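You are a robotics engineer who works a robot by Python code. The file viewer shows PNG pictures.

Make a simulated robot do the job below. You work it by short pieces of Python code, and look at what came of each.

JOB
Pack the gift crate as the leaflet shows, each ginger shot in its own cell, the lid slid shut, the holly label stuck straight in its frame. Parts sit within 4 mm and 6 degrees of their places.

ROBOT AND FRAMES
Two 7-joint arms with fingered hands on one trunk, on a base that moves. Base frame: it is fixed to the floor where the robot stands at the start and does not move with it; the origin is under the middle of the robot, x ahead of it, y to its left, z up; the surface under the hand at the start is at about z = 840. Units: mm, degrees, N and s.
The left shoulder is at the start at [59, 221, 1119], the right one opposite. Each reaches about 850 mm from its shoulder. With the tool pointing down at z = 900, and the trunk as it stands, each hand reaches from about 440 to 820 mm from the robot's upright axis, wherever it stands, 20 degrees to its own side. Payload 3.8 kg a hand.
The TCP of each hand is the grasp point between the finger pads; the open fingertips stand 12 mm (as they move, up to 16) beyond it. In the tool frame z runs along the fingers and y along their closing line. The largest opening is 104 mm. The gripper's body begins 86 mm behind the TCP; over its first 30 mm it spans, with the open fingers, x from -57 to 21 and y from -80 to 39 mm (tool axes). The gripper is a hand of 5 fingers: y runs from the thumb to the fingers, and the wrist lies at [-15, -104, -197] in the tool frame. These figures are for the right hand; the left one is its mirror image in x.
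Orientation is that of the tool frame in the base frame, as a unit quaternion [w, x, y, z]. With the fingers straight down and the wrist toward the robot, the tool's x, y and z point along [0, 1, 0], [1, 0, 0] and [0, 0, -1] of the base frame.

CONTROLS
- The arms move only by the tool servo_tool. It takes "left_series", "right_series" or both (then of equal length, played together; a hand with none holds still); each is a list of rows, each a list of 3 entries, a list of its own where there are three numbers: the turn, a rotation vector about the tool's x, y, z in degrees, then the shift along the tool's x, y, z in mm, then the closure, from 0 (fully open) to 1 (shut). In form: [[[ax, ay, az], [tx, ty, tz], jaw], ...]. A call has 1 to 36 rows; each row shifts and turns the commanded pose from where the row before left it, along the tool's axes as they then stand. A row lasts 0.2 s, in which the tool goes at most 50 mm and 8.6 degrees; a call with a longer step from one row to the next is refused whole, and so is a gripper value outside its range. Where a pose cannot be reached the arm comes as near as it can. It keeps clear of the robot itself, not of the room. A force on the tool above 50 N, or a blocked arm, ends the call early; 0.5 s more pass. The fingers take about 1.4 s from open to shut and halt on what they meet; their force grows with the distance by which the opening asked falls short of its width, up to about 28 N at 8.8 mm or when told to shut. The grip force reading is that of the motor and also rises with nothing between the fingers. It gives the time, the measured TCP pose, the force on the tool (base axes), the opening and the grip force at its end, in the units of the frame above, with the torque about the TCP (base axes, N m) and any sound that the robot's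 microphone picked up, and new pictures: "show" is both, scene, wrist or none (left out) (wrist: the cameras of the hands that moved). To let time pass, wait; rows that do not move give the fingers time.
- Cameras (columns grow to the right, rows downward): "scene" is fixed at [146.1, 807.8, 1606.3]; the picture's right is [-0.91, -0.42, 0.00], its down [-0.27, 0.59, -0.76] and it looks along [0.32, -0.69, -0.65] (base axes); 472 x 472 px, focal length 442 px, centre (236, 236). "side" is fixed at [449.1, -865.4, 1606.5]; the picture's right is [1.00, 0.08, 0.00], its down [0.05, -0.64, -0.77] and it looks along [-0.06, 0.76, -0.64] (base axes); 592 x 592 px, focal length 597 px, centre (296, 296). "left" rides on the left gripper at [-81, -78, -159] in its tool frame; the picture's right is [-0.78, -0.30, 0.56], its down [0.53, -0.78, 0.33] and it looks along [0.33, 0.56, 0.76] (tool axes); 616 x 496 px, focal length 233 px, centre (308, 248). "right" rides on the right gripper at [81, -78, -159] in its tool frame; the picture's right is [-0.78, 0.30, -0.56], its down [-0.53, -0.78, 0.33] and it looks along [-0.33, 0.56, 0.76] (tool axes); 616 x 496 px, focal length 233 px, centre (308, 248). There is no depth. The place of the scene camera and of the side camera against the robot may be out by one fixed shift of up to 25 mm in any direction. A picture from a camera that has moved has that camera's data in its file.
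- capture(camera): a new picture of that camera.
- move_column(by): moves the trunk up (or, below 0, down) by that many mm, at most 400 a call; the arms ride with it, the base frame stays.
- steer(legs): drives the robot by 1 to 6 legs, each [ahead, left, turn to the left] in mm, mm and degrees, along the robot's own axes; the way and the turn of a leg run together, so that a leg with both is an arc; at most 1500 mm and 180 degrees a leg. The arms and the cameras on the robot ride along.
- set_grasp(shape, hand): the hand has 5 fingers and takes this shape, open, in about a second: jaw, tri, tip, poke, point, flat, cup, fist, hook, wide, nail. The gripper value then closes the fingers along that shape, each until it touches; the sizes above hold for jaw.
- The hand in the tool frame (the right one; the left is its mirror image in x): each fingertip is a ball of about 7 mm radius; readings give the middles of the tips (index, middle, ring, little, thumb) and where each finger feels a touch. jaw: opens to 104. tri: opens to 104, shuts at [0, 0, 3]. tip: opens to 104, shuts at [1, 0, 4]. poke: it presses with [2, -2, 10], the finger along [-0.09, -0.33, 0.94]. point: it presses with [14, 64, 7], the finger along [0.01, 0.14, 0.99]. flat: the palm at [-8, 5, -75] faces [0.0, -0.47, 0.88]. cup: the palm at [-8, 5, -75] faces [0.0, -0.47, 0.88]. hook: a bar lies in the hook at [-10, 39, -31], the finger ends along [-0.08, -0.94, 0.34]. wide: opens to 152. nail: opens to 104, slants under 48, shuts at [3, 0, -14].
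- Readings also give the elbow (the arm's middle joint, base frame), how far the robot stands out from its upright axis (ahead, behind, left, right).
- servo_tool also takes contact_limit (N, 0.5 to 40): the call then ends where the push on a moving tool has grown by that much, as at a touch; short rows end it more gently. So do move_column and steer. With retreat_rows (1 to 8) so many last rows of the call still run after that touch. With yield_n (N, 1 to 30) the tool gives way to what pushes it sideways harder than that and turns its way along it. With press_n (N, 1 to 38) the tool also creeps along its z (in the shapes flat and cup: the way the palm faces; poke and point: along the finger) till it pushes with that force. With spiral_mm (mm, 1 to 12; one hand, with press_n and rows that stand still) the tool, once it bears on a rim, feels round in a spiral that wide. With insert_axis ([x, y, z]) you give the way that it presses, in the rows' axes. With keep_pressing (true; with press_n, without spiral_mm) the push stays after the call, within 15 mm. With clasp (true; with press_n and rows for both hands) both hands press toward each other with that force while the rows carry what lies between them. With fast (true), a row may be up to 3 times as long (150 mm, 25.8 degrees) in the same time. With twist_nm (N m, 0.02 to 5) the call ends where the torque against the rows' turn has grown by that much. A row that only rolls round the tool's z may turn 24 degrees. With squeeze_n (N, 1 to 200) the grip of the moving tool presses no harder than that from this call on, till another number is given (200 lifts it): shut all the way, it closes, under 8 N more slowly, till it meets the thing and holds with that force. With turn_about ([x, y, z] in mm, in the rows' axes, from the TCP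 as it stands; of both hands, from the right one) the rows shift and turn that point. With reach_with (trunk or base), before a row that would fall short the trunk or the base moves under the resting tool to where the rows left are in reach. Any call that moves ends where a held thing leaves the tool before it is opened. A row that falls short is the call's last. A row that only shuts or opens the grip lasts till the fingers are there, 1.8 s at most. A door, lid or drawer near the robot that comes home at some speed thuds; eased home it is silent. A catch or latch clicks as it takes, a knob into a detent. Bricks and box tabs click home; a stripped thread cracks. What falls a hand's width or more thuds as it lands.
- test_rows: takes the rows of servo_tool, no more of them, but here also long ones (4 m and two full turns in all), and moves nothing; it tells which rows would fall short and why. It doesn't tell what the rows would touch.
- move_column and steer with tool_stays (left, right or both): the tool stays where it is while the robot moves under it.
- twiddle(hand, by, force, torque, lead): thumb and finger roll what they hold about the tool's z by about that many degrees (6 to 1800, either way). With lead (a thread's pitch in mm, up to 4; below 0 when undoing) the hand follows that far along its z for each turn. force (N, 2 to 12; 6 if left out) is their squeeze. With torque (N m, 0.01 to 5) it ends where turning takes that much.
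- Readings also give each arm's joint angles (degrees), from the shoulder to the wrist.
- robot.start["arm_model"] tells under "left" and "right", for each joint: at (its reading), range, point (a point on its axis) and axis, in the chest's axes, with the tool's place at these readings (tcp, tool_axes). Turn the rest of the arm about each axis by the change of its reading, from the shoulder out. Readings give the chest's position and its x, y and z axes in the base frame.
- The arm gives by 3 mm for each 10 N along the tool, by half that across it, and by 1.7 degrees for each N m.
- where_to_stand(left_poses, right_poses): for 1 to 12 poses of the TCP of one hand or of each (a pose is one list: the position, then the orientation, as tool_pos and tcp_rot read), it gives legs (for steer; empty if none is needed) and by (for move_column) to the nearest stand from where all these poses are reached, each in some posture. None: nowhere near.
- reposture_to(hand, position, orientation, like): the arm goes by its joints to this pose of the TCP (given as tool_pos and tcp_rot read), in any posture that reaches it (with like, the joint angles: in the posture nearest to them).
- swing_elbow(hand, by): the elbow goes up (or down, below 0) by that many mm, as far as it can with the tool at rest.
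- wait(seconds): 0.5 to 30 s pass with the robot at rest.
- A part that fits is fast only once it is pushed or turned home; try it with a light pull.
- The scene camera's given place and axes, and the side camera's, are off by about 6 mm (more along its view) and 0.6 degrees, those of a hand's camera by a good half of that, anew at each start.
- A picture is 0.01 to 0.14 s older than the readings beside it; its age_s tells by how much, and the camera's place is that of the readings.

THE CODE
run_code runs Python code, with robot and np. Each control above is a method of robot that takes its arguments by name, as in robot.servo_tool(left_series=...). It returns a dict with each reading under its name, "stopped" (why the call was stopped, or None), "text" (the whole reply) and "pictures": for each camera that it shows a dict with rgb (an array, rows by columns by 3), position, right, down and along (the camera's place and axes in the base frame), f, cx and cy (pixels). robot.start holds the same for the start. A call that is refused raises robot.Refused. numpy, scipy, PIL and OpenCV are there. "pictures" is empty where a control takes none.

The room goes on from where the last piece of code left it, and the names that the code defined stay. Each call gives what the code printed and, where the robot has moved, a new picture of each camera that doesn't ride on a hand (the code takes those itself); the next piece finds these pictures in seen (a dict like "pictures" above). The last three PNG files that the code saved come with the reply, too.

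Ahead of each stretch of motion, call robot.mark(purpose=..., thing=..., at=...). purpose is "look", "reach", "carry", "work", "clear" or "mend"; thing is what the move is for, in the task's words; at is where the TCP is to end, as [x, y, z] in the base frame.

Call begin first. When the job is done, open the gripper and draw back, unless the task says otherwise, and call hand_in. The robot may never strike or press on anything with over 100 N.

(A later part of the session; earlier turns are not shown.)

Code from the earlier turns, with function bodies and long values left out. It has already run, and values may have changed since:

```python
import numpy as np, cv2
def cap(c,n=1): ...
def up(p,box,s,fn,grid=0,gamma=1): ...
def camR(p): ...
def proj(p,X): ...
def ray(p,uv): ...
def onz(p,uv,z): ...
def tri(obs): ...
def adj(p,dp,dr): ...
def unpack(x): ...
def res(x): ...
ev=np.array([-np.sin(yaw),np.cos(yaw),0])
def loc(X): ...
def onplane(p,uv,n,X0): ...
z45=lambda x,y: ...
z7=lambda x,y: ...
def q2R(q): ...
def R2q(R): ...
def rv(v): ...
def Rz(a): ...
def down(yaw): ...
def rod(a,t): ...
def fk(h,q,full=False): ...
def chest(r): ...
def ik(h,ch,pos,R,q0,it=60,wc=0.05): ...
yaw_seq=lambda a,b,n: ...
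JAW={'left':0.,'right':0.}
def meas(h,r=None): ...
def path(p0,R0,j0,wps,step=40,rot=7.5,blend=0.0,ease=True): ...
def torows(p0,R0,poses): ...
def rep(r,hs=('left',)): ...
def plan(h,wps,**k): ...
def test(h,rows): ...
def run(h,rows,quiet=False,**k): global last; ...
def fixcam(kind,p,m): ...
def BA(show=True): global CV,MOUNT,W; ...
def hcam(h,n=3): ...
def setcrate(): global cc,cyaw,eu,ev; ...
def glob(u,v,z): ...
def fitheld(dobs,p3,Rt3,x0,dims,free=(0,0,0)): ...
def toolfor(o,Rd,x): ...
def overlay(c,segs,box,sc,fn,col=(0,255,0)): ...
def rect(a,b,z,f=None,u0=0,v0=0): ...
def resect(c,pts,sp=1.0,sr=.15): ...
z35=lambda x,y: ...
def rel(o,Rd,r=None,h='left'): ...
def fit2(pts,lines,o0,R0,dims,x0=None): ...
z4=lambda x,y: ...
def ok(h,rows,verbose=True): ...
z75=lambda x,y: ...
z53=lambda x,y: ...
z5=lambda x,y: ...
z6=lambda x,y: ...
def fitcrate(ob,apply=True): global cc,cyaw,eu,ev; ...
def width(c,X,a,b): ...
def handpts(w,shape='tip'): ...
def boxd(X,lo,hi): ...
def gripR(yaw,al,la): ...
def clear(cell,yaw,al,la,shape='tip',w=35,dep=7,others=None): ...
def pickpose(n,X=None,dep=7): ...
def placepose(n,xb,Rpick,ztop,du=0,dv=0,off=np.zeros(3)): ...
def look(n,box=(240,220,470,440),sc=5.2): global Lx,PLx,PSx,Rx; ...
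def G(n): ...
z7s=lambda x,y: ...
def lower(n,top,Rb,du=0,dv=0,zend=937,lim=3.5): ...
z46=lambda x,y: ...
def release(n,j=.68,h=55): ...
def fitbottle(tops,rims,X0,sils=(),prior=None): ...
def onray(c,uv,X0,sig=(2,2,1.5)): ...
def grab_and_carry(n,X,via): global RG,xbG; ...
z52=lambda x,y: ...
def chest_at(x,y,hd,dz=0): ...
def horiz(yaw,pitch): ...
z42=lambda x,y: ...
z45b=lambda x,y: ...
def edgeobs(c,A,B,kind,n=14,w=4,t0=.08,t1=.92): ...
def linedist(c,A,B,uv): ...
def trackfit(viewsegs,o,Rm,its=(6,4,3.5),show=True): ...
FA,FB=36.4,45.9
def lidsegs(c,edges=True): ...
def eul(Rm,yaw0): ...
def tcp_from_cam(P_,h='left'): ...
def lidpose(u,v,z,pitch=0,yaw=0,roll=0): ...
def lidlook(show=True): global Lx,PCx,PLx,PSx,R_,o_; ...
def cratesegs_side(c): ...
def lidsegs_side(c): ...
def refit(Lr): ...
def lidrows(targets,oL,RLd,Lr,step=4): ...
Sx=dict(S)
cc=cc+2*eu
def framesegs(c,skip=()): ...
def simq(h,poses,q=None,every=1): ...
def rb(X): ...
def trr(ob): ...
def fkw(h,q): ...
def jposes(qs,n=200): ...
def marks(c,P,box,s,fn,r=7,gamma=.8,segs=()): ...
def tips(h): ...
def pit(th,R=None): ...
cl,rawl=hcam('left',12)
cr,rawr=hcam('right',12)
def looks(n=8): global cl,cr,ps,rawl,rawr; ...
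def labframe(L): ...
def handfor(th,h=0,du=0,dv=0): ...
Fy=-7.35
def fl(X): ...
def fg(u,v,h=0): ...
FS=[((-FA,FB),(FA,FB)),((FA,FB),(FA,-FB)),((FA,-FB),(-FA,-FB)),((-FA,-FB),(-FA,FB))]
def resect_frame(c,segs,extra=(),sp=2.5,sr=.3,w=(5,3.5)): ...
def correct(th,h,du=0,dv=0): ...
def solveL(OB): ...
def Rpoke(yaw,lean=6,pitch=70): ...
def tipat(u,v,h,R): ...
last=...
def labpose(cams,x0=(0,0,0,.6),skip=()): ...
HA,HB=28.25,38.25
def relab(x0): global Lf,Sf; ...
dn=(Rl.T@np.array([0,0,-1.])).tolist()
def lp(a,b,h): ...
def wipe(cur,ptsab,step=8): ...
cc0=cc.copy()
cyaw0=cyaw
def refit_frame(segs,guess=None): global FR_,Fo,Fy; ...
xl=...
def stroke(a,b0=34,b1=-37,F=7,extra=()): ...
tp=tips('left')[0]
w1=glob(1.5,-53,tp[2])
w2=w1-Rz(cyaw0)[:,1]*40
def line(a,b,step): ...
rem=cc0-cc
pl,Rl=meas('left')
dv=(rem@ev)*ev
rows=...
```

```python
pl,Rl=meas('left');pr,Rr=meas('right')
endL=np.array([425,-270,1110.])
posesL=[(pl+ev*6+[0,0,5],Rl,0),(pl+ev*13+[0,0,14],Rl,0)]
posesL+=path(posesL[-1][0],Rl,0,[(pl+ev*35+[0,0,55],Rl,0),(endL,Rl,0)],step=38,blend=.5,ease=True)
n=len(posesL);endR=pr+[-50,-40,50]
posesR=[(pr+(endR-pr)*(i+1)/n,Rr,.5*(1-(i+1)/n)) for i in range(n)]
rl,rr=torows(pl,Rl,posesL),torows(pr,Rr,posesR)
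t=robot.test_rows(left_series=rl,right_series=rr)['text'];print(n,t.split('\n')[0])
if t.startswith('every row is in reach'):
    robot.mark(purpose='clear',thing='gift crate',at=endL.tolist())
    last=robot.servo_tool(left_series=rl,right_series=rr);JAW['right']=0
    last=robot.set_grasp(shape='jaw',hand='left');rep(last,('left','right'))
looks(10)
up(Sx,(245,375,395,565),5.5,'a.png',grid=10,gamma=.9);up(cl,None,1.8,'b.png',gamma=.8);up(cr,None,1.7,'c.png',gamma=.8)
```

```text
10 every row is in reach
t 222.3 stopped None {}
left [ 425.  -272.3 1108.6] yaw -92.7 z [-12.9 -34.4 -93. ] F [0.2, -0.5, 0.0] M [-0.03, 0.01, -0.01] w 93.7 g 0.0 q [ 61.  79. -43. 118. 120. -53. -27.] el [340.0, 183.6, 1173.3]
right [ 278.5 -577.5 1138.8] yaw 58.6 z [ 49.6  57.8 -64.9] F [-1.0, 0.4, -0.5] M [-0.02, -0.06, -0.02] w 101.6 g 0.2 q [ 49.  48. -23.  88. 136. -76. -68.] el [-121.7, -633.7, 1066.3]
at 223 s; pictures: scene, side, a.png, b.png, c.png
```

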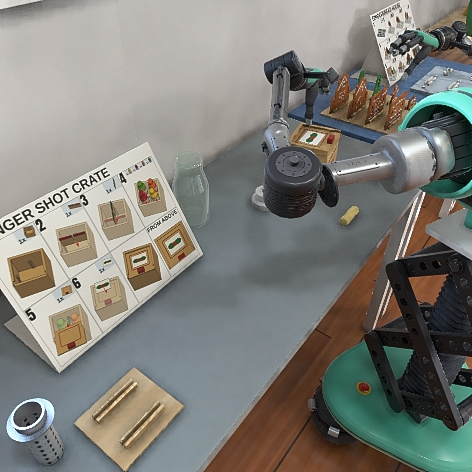

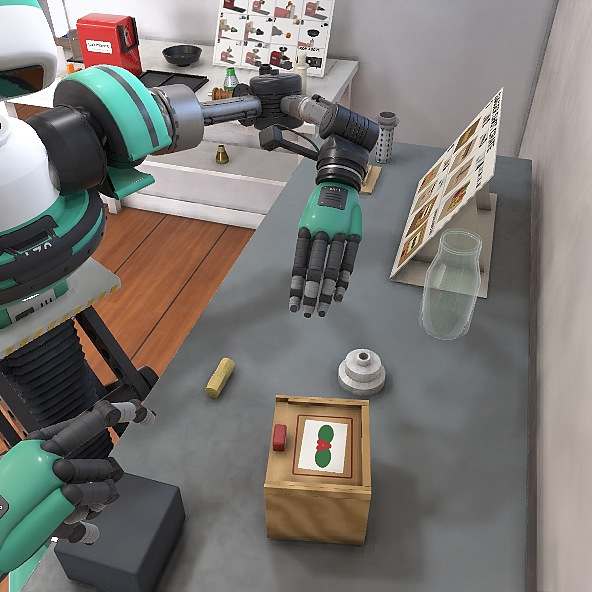

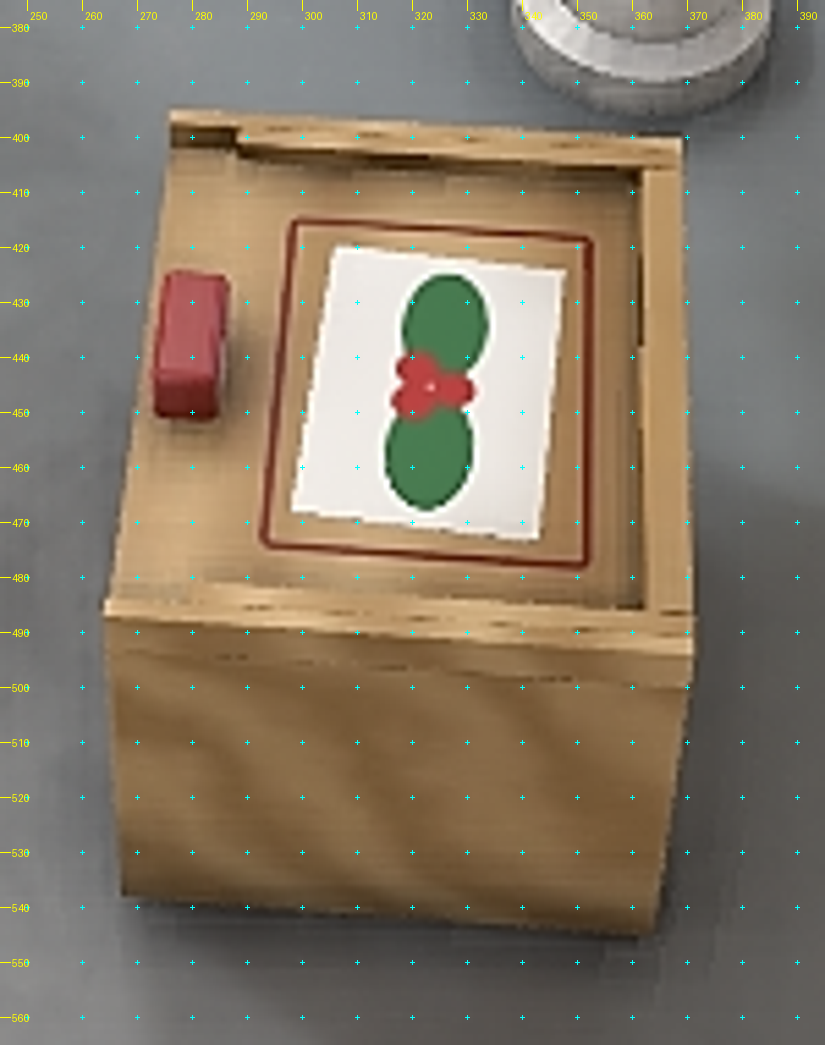

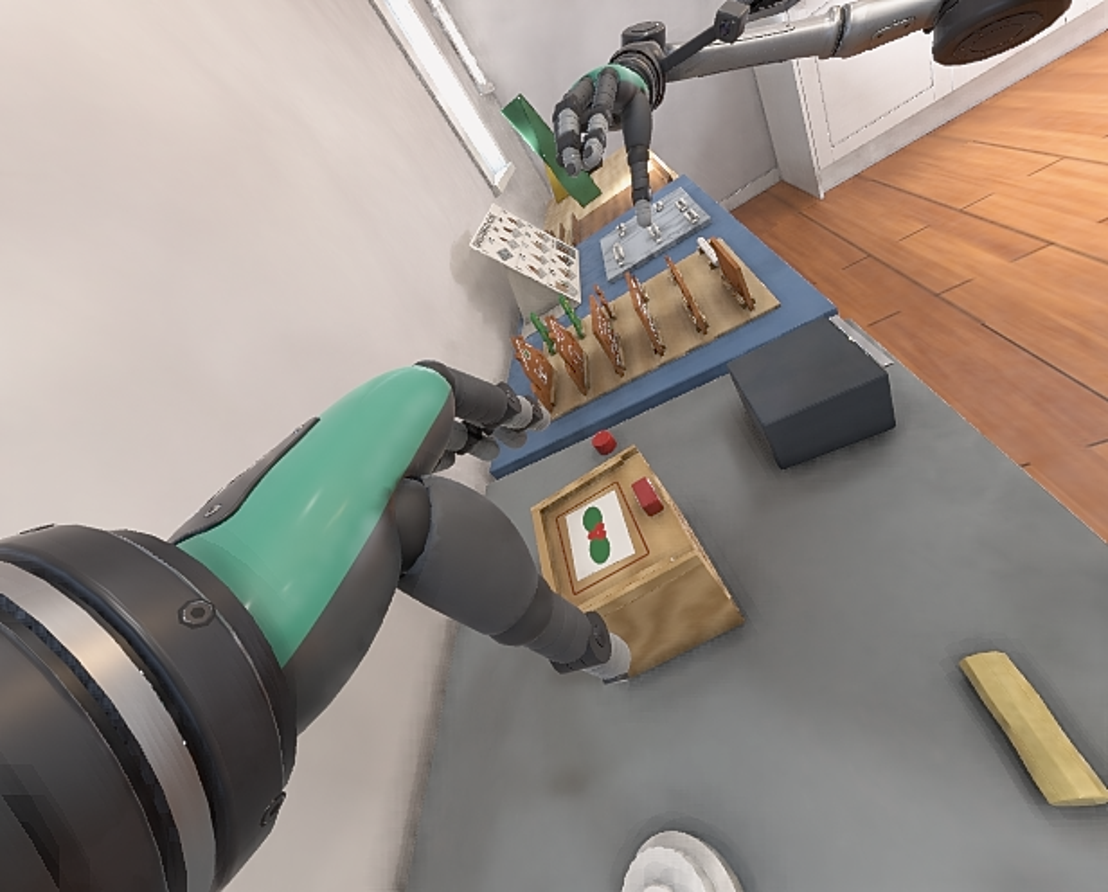

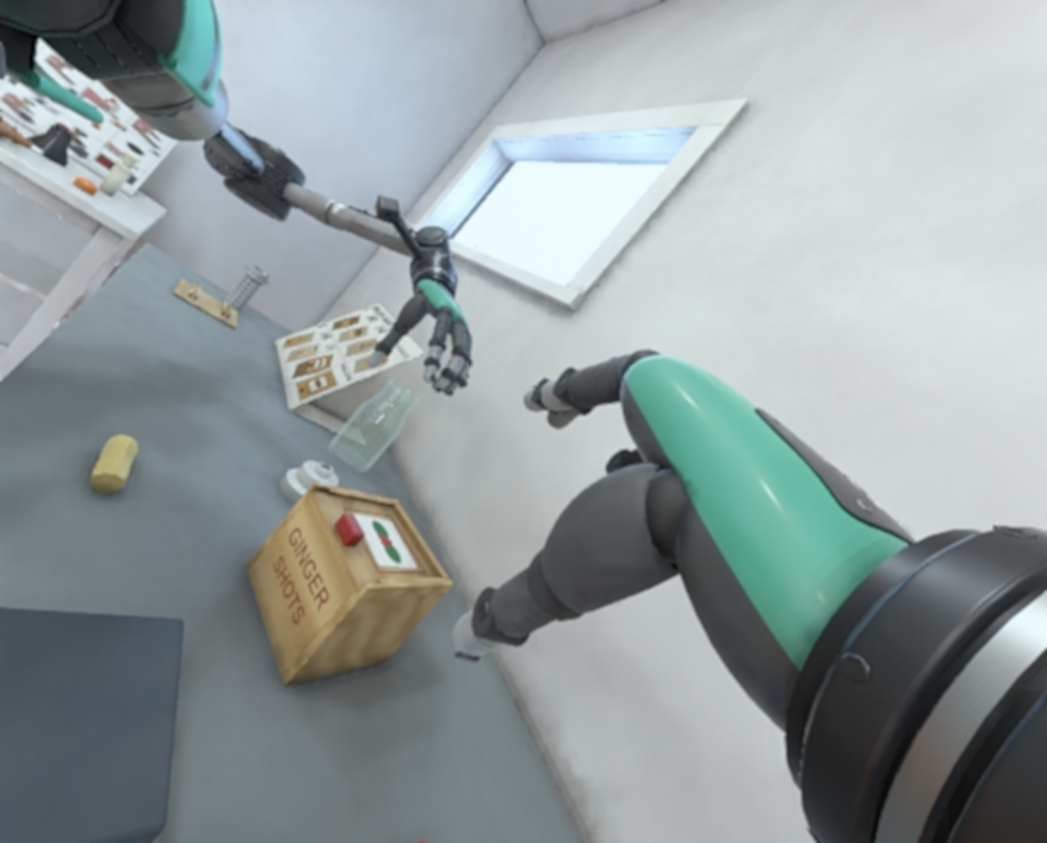

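```python
x=fitcrate([(Sx,'FR',(263.9,486.8)),(Sx,'BR',(371.3,493.8)),(Sx,'FRb',(267,537.8)),(Sx,'BRb',(363.8,545.3)),(Sx,'FL',(276,395)),(Sx,'BL',(369,400.2))])
print('crate from its earlier place',(cc-cc0).round(1),round(cyaw-cyaw0,1))
refit_frame(FS,guess=(glob(5.3,.7,953.3),cyaw-.3));print('lid turn in crate',round(Fy-cyaw,2))
Lf=resect_frame(cl,FS,w=(5,3))
E4=[((-HA,HB),(-HA,-HB)),((-HA,-HB),(HA,-HB)),((HA,-HB),(HA,HB)),((-HA,HB),(HA,HB))]
xl=labpose([(Sx,E4),(Lf,E4)],x0=xl)
up(Lf,(285,240,420,385),7,'a.png',gamma=.9);up(cr,(135,270,280,410),7,'b.png',gamma=.9)
```

```text
crate shift [-8.97, -43.53, 5.88] [-0.2 -0.2  0.3  0.1 -0.3 -0.1  0.2 -0.6 -0.3  0.2  0.3  0.5]
crate from its earlier place [-1.7  0.9  0. ] 7.9
frame [ 459.6 -396.1  953.3] 0.53 [14, 14, 14, 14] med 0.1 in crate [  5.1  -0.  953.3]
lid turn in crate -0.17
resect [-2.22, -1.85, 2.31, -0.07, 0.02, 0.03] [(14, -0.05), (14, 0.06), (14, -0.06), (14, 0.06)]
label u,v,turn,h [-0.24, -0.83, -3.8, 0.41] [-0.1, -0.1, -0.1, 0.1, 0.0, -0.1, -0.0, 0.0]
at 223 s; pictures: a.png, b.png
```

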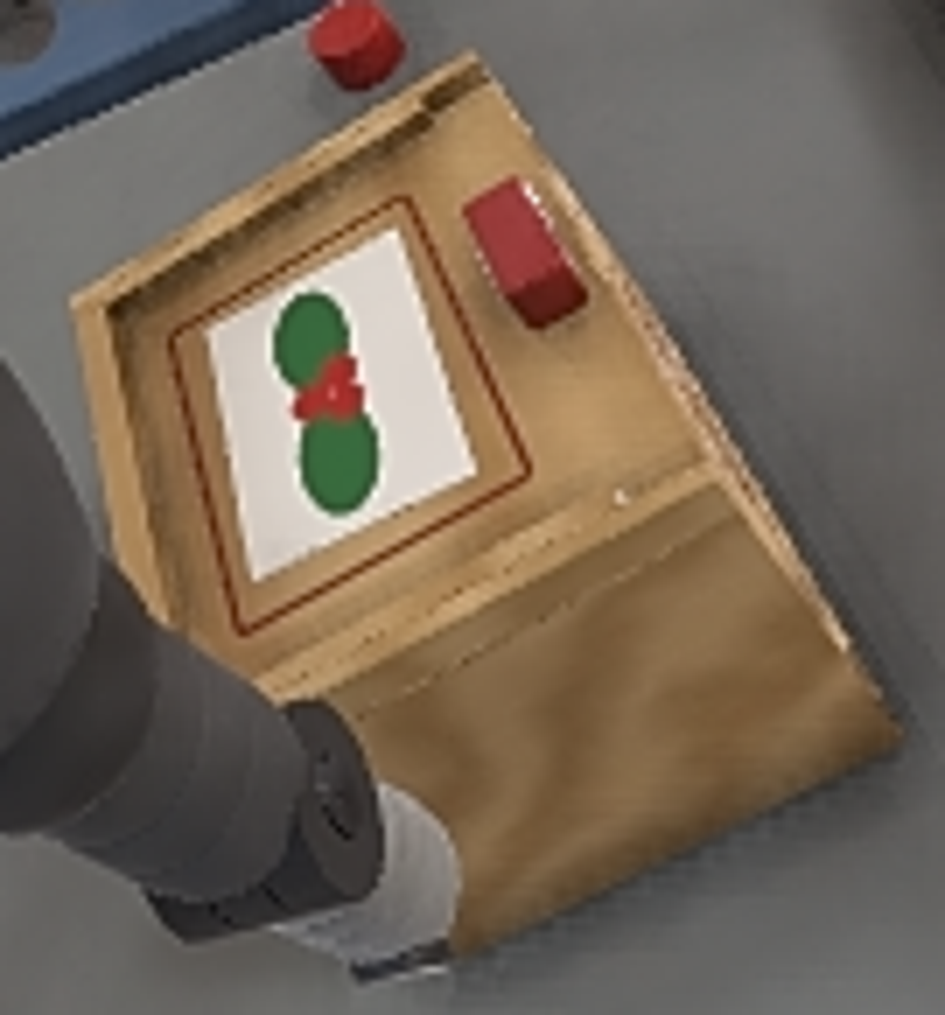

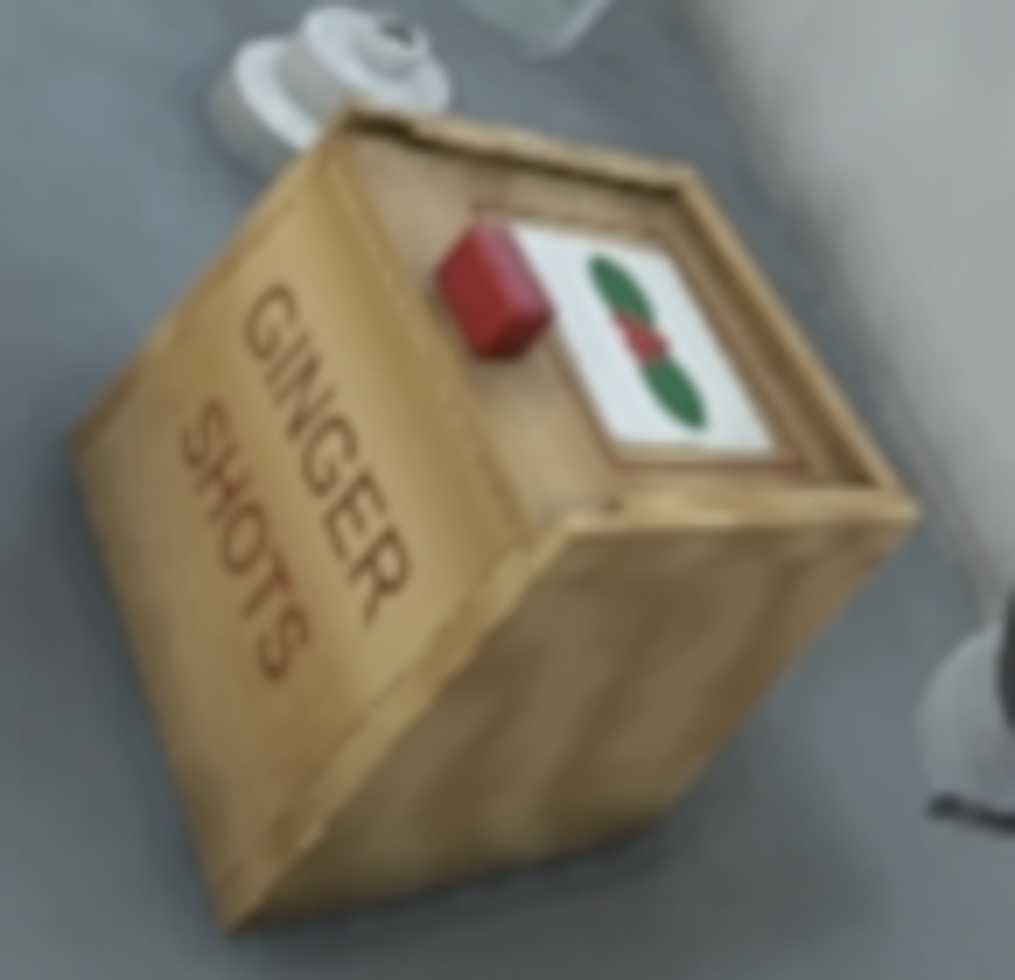

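Request:
hand_in()

```text
Handed in.
```

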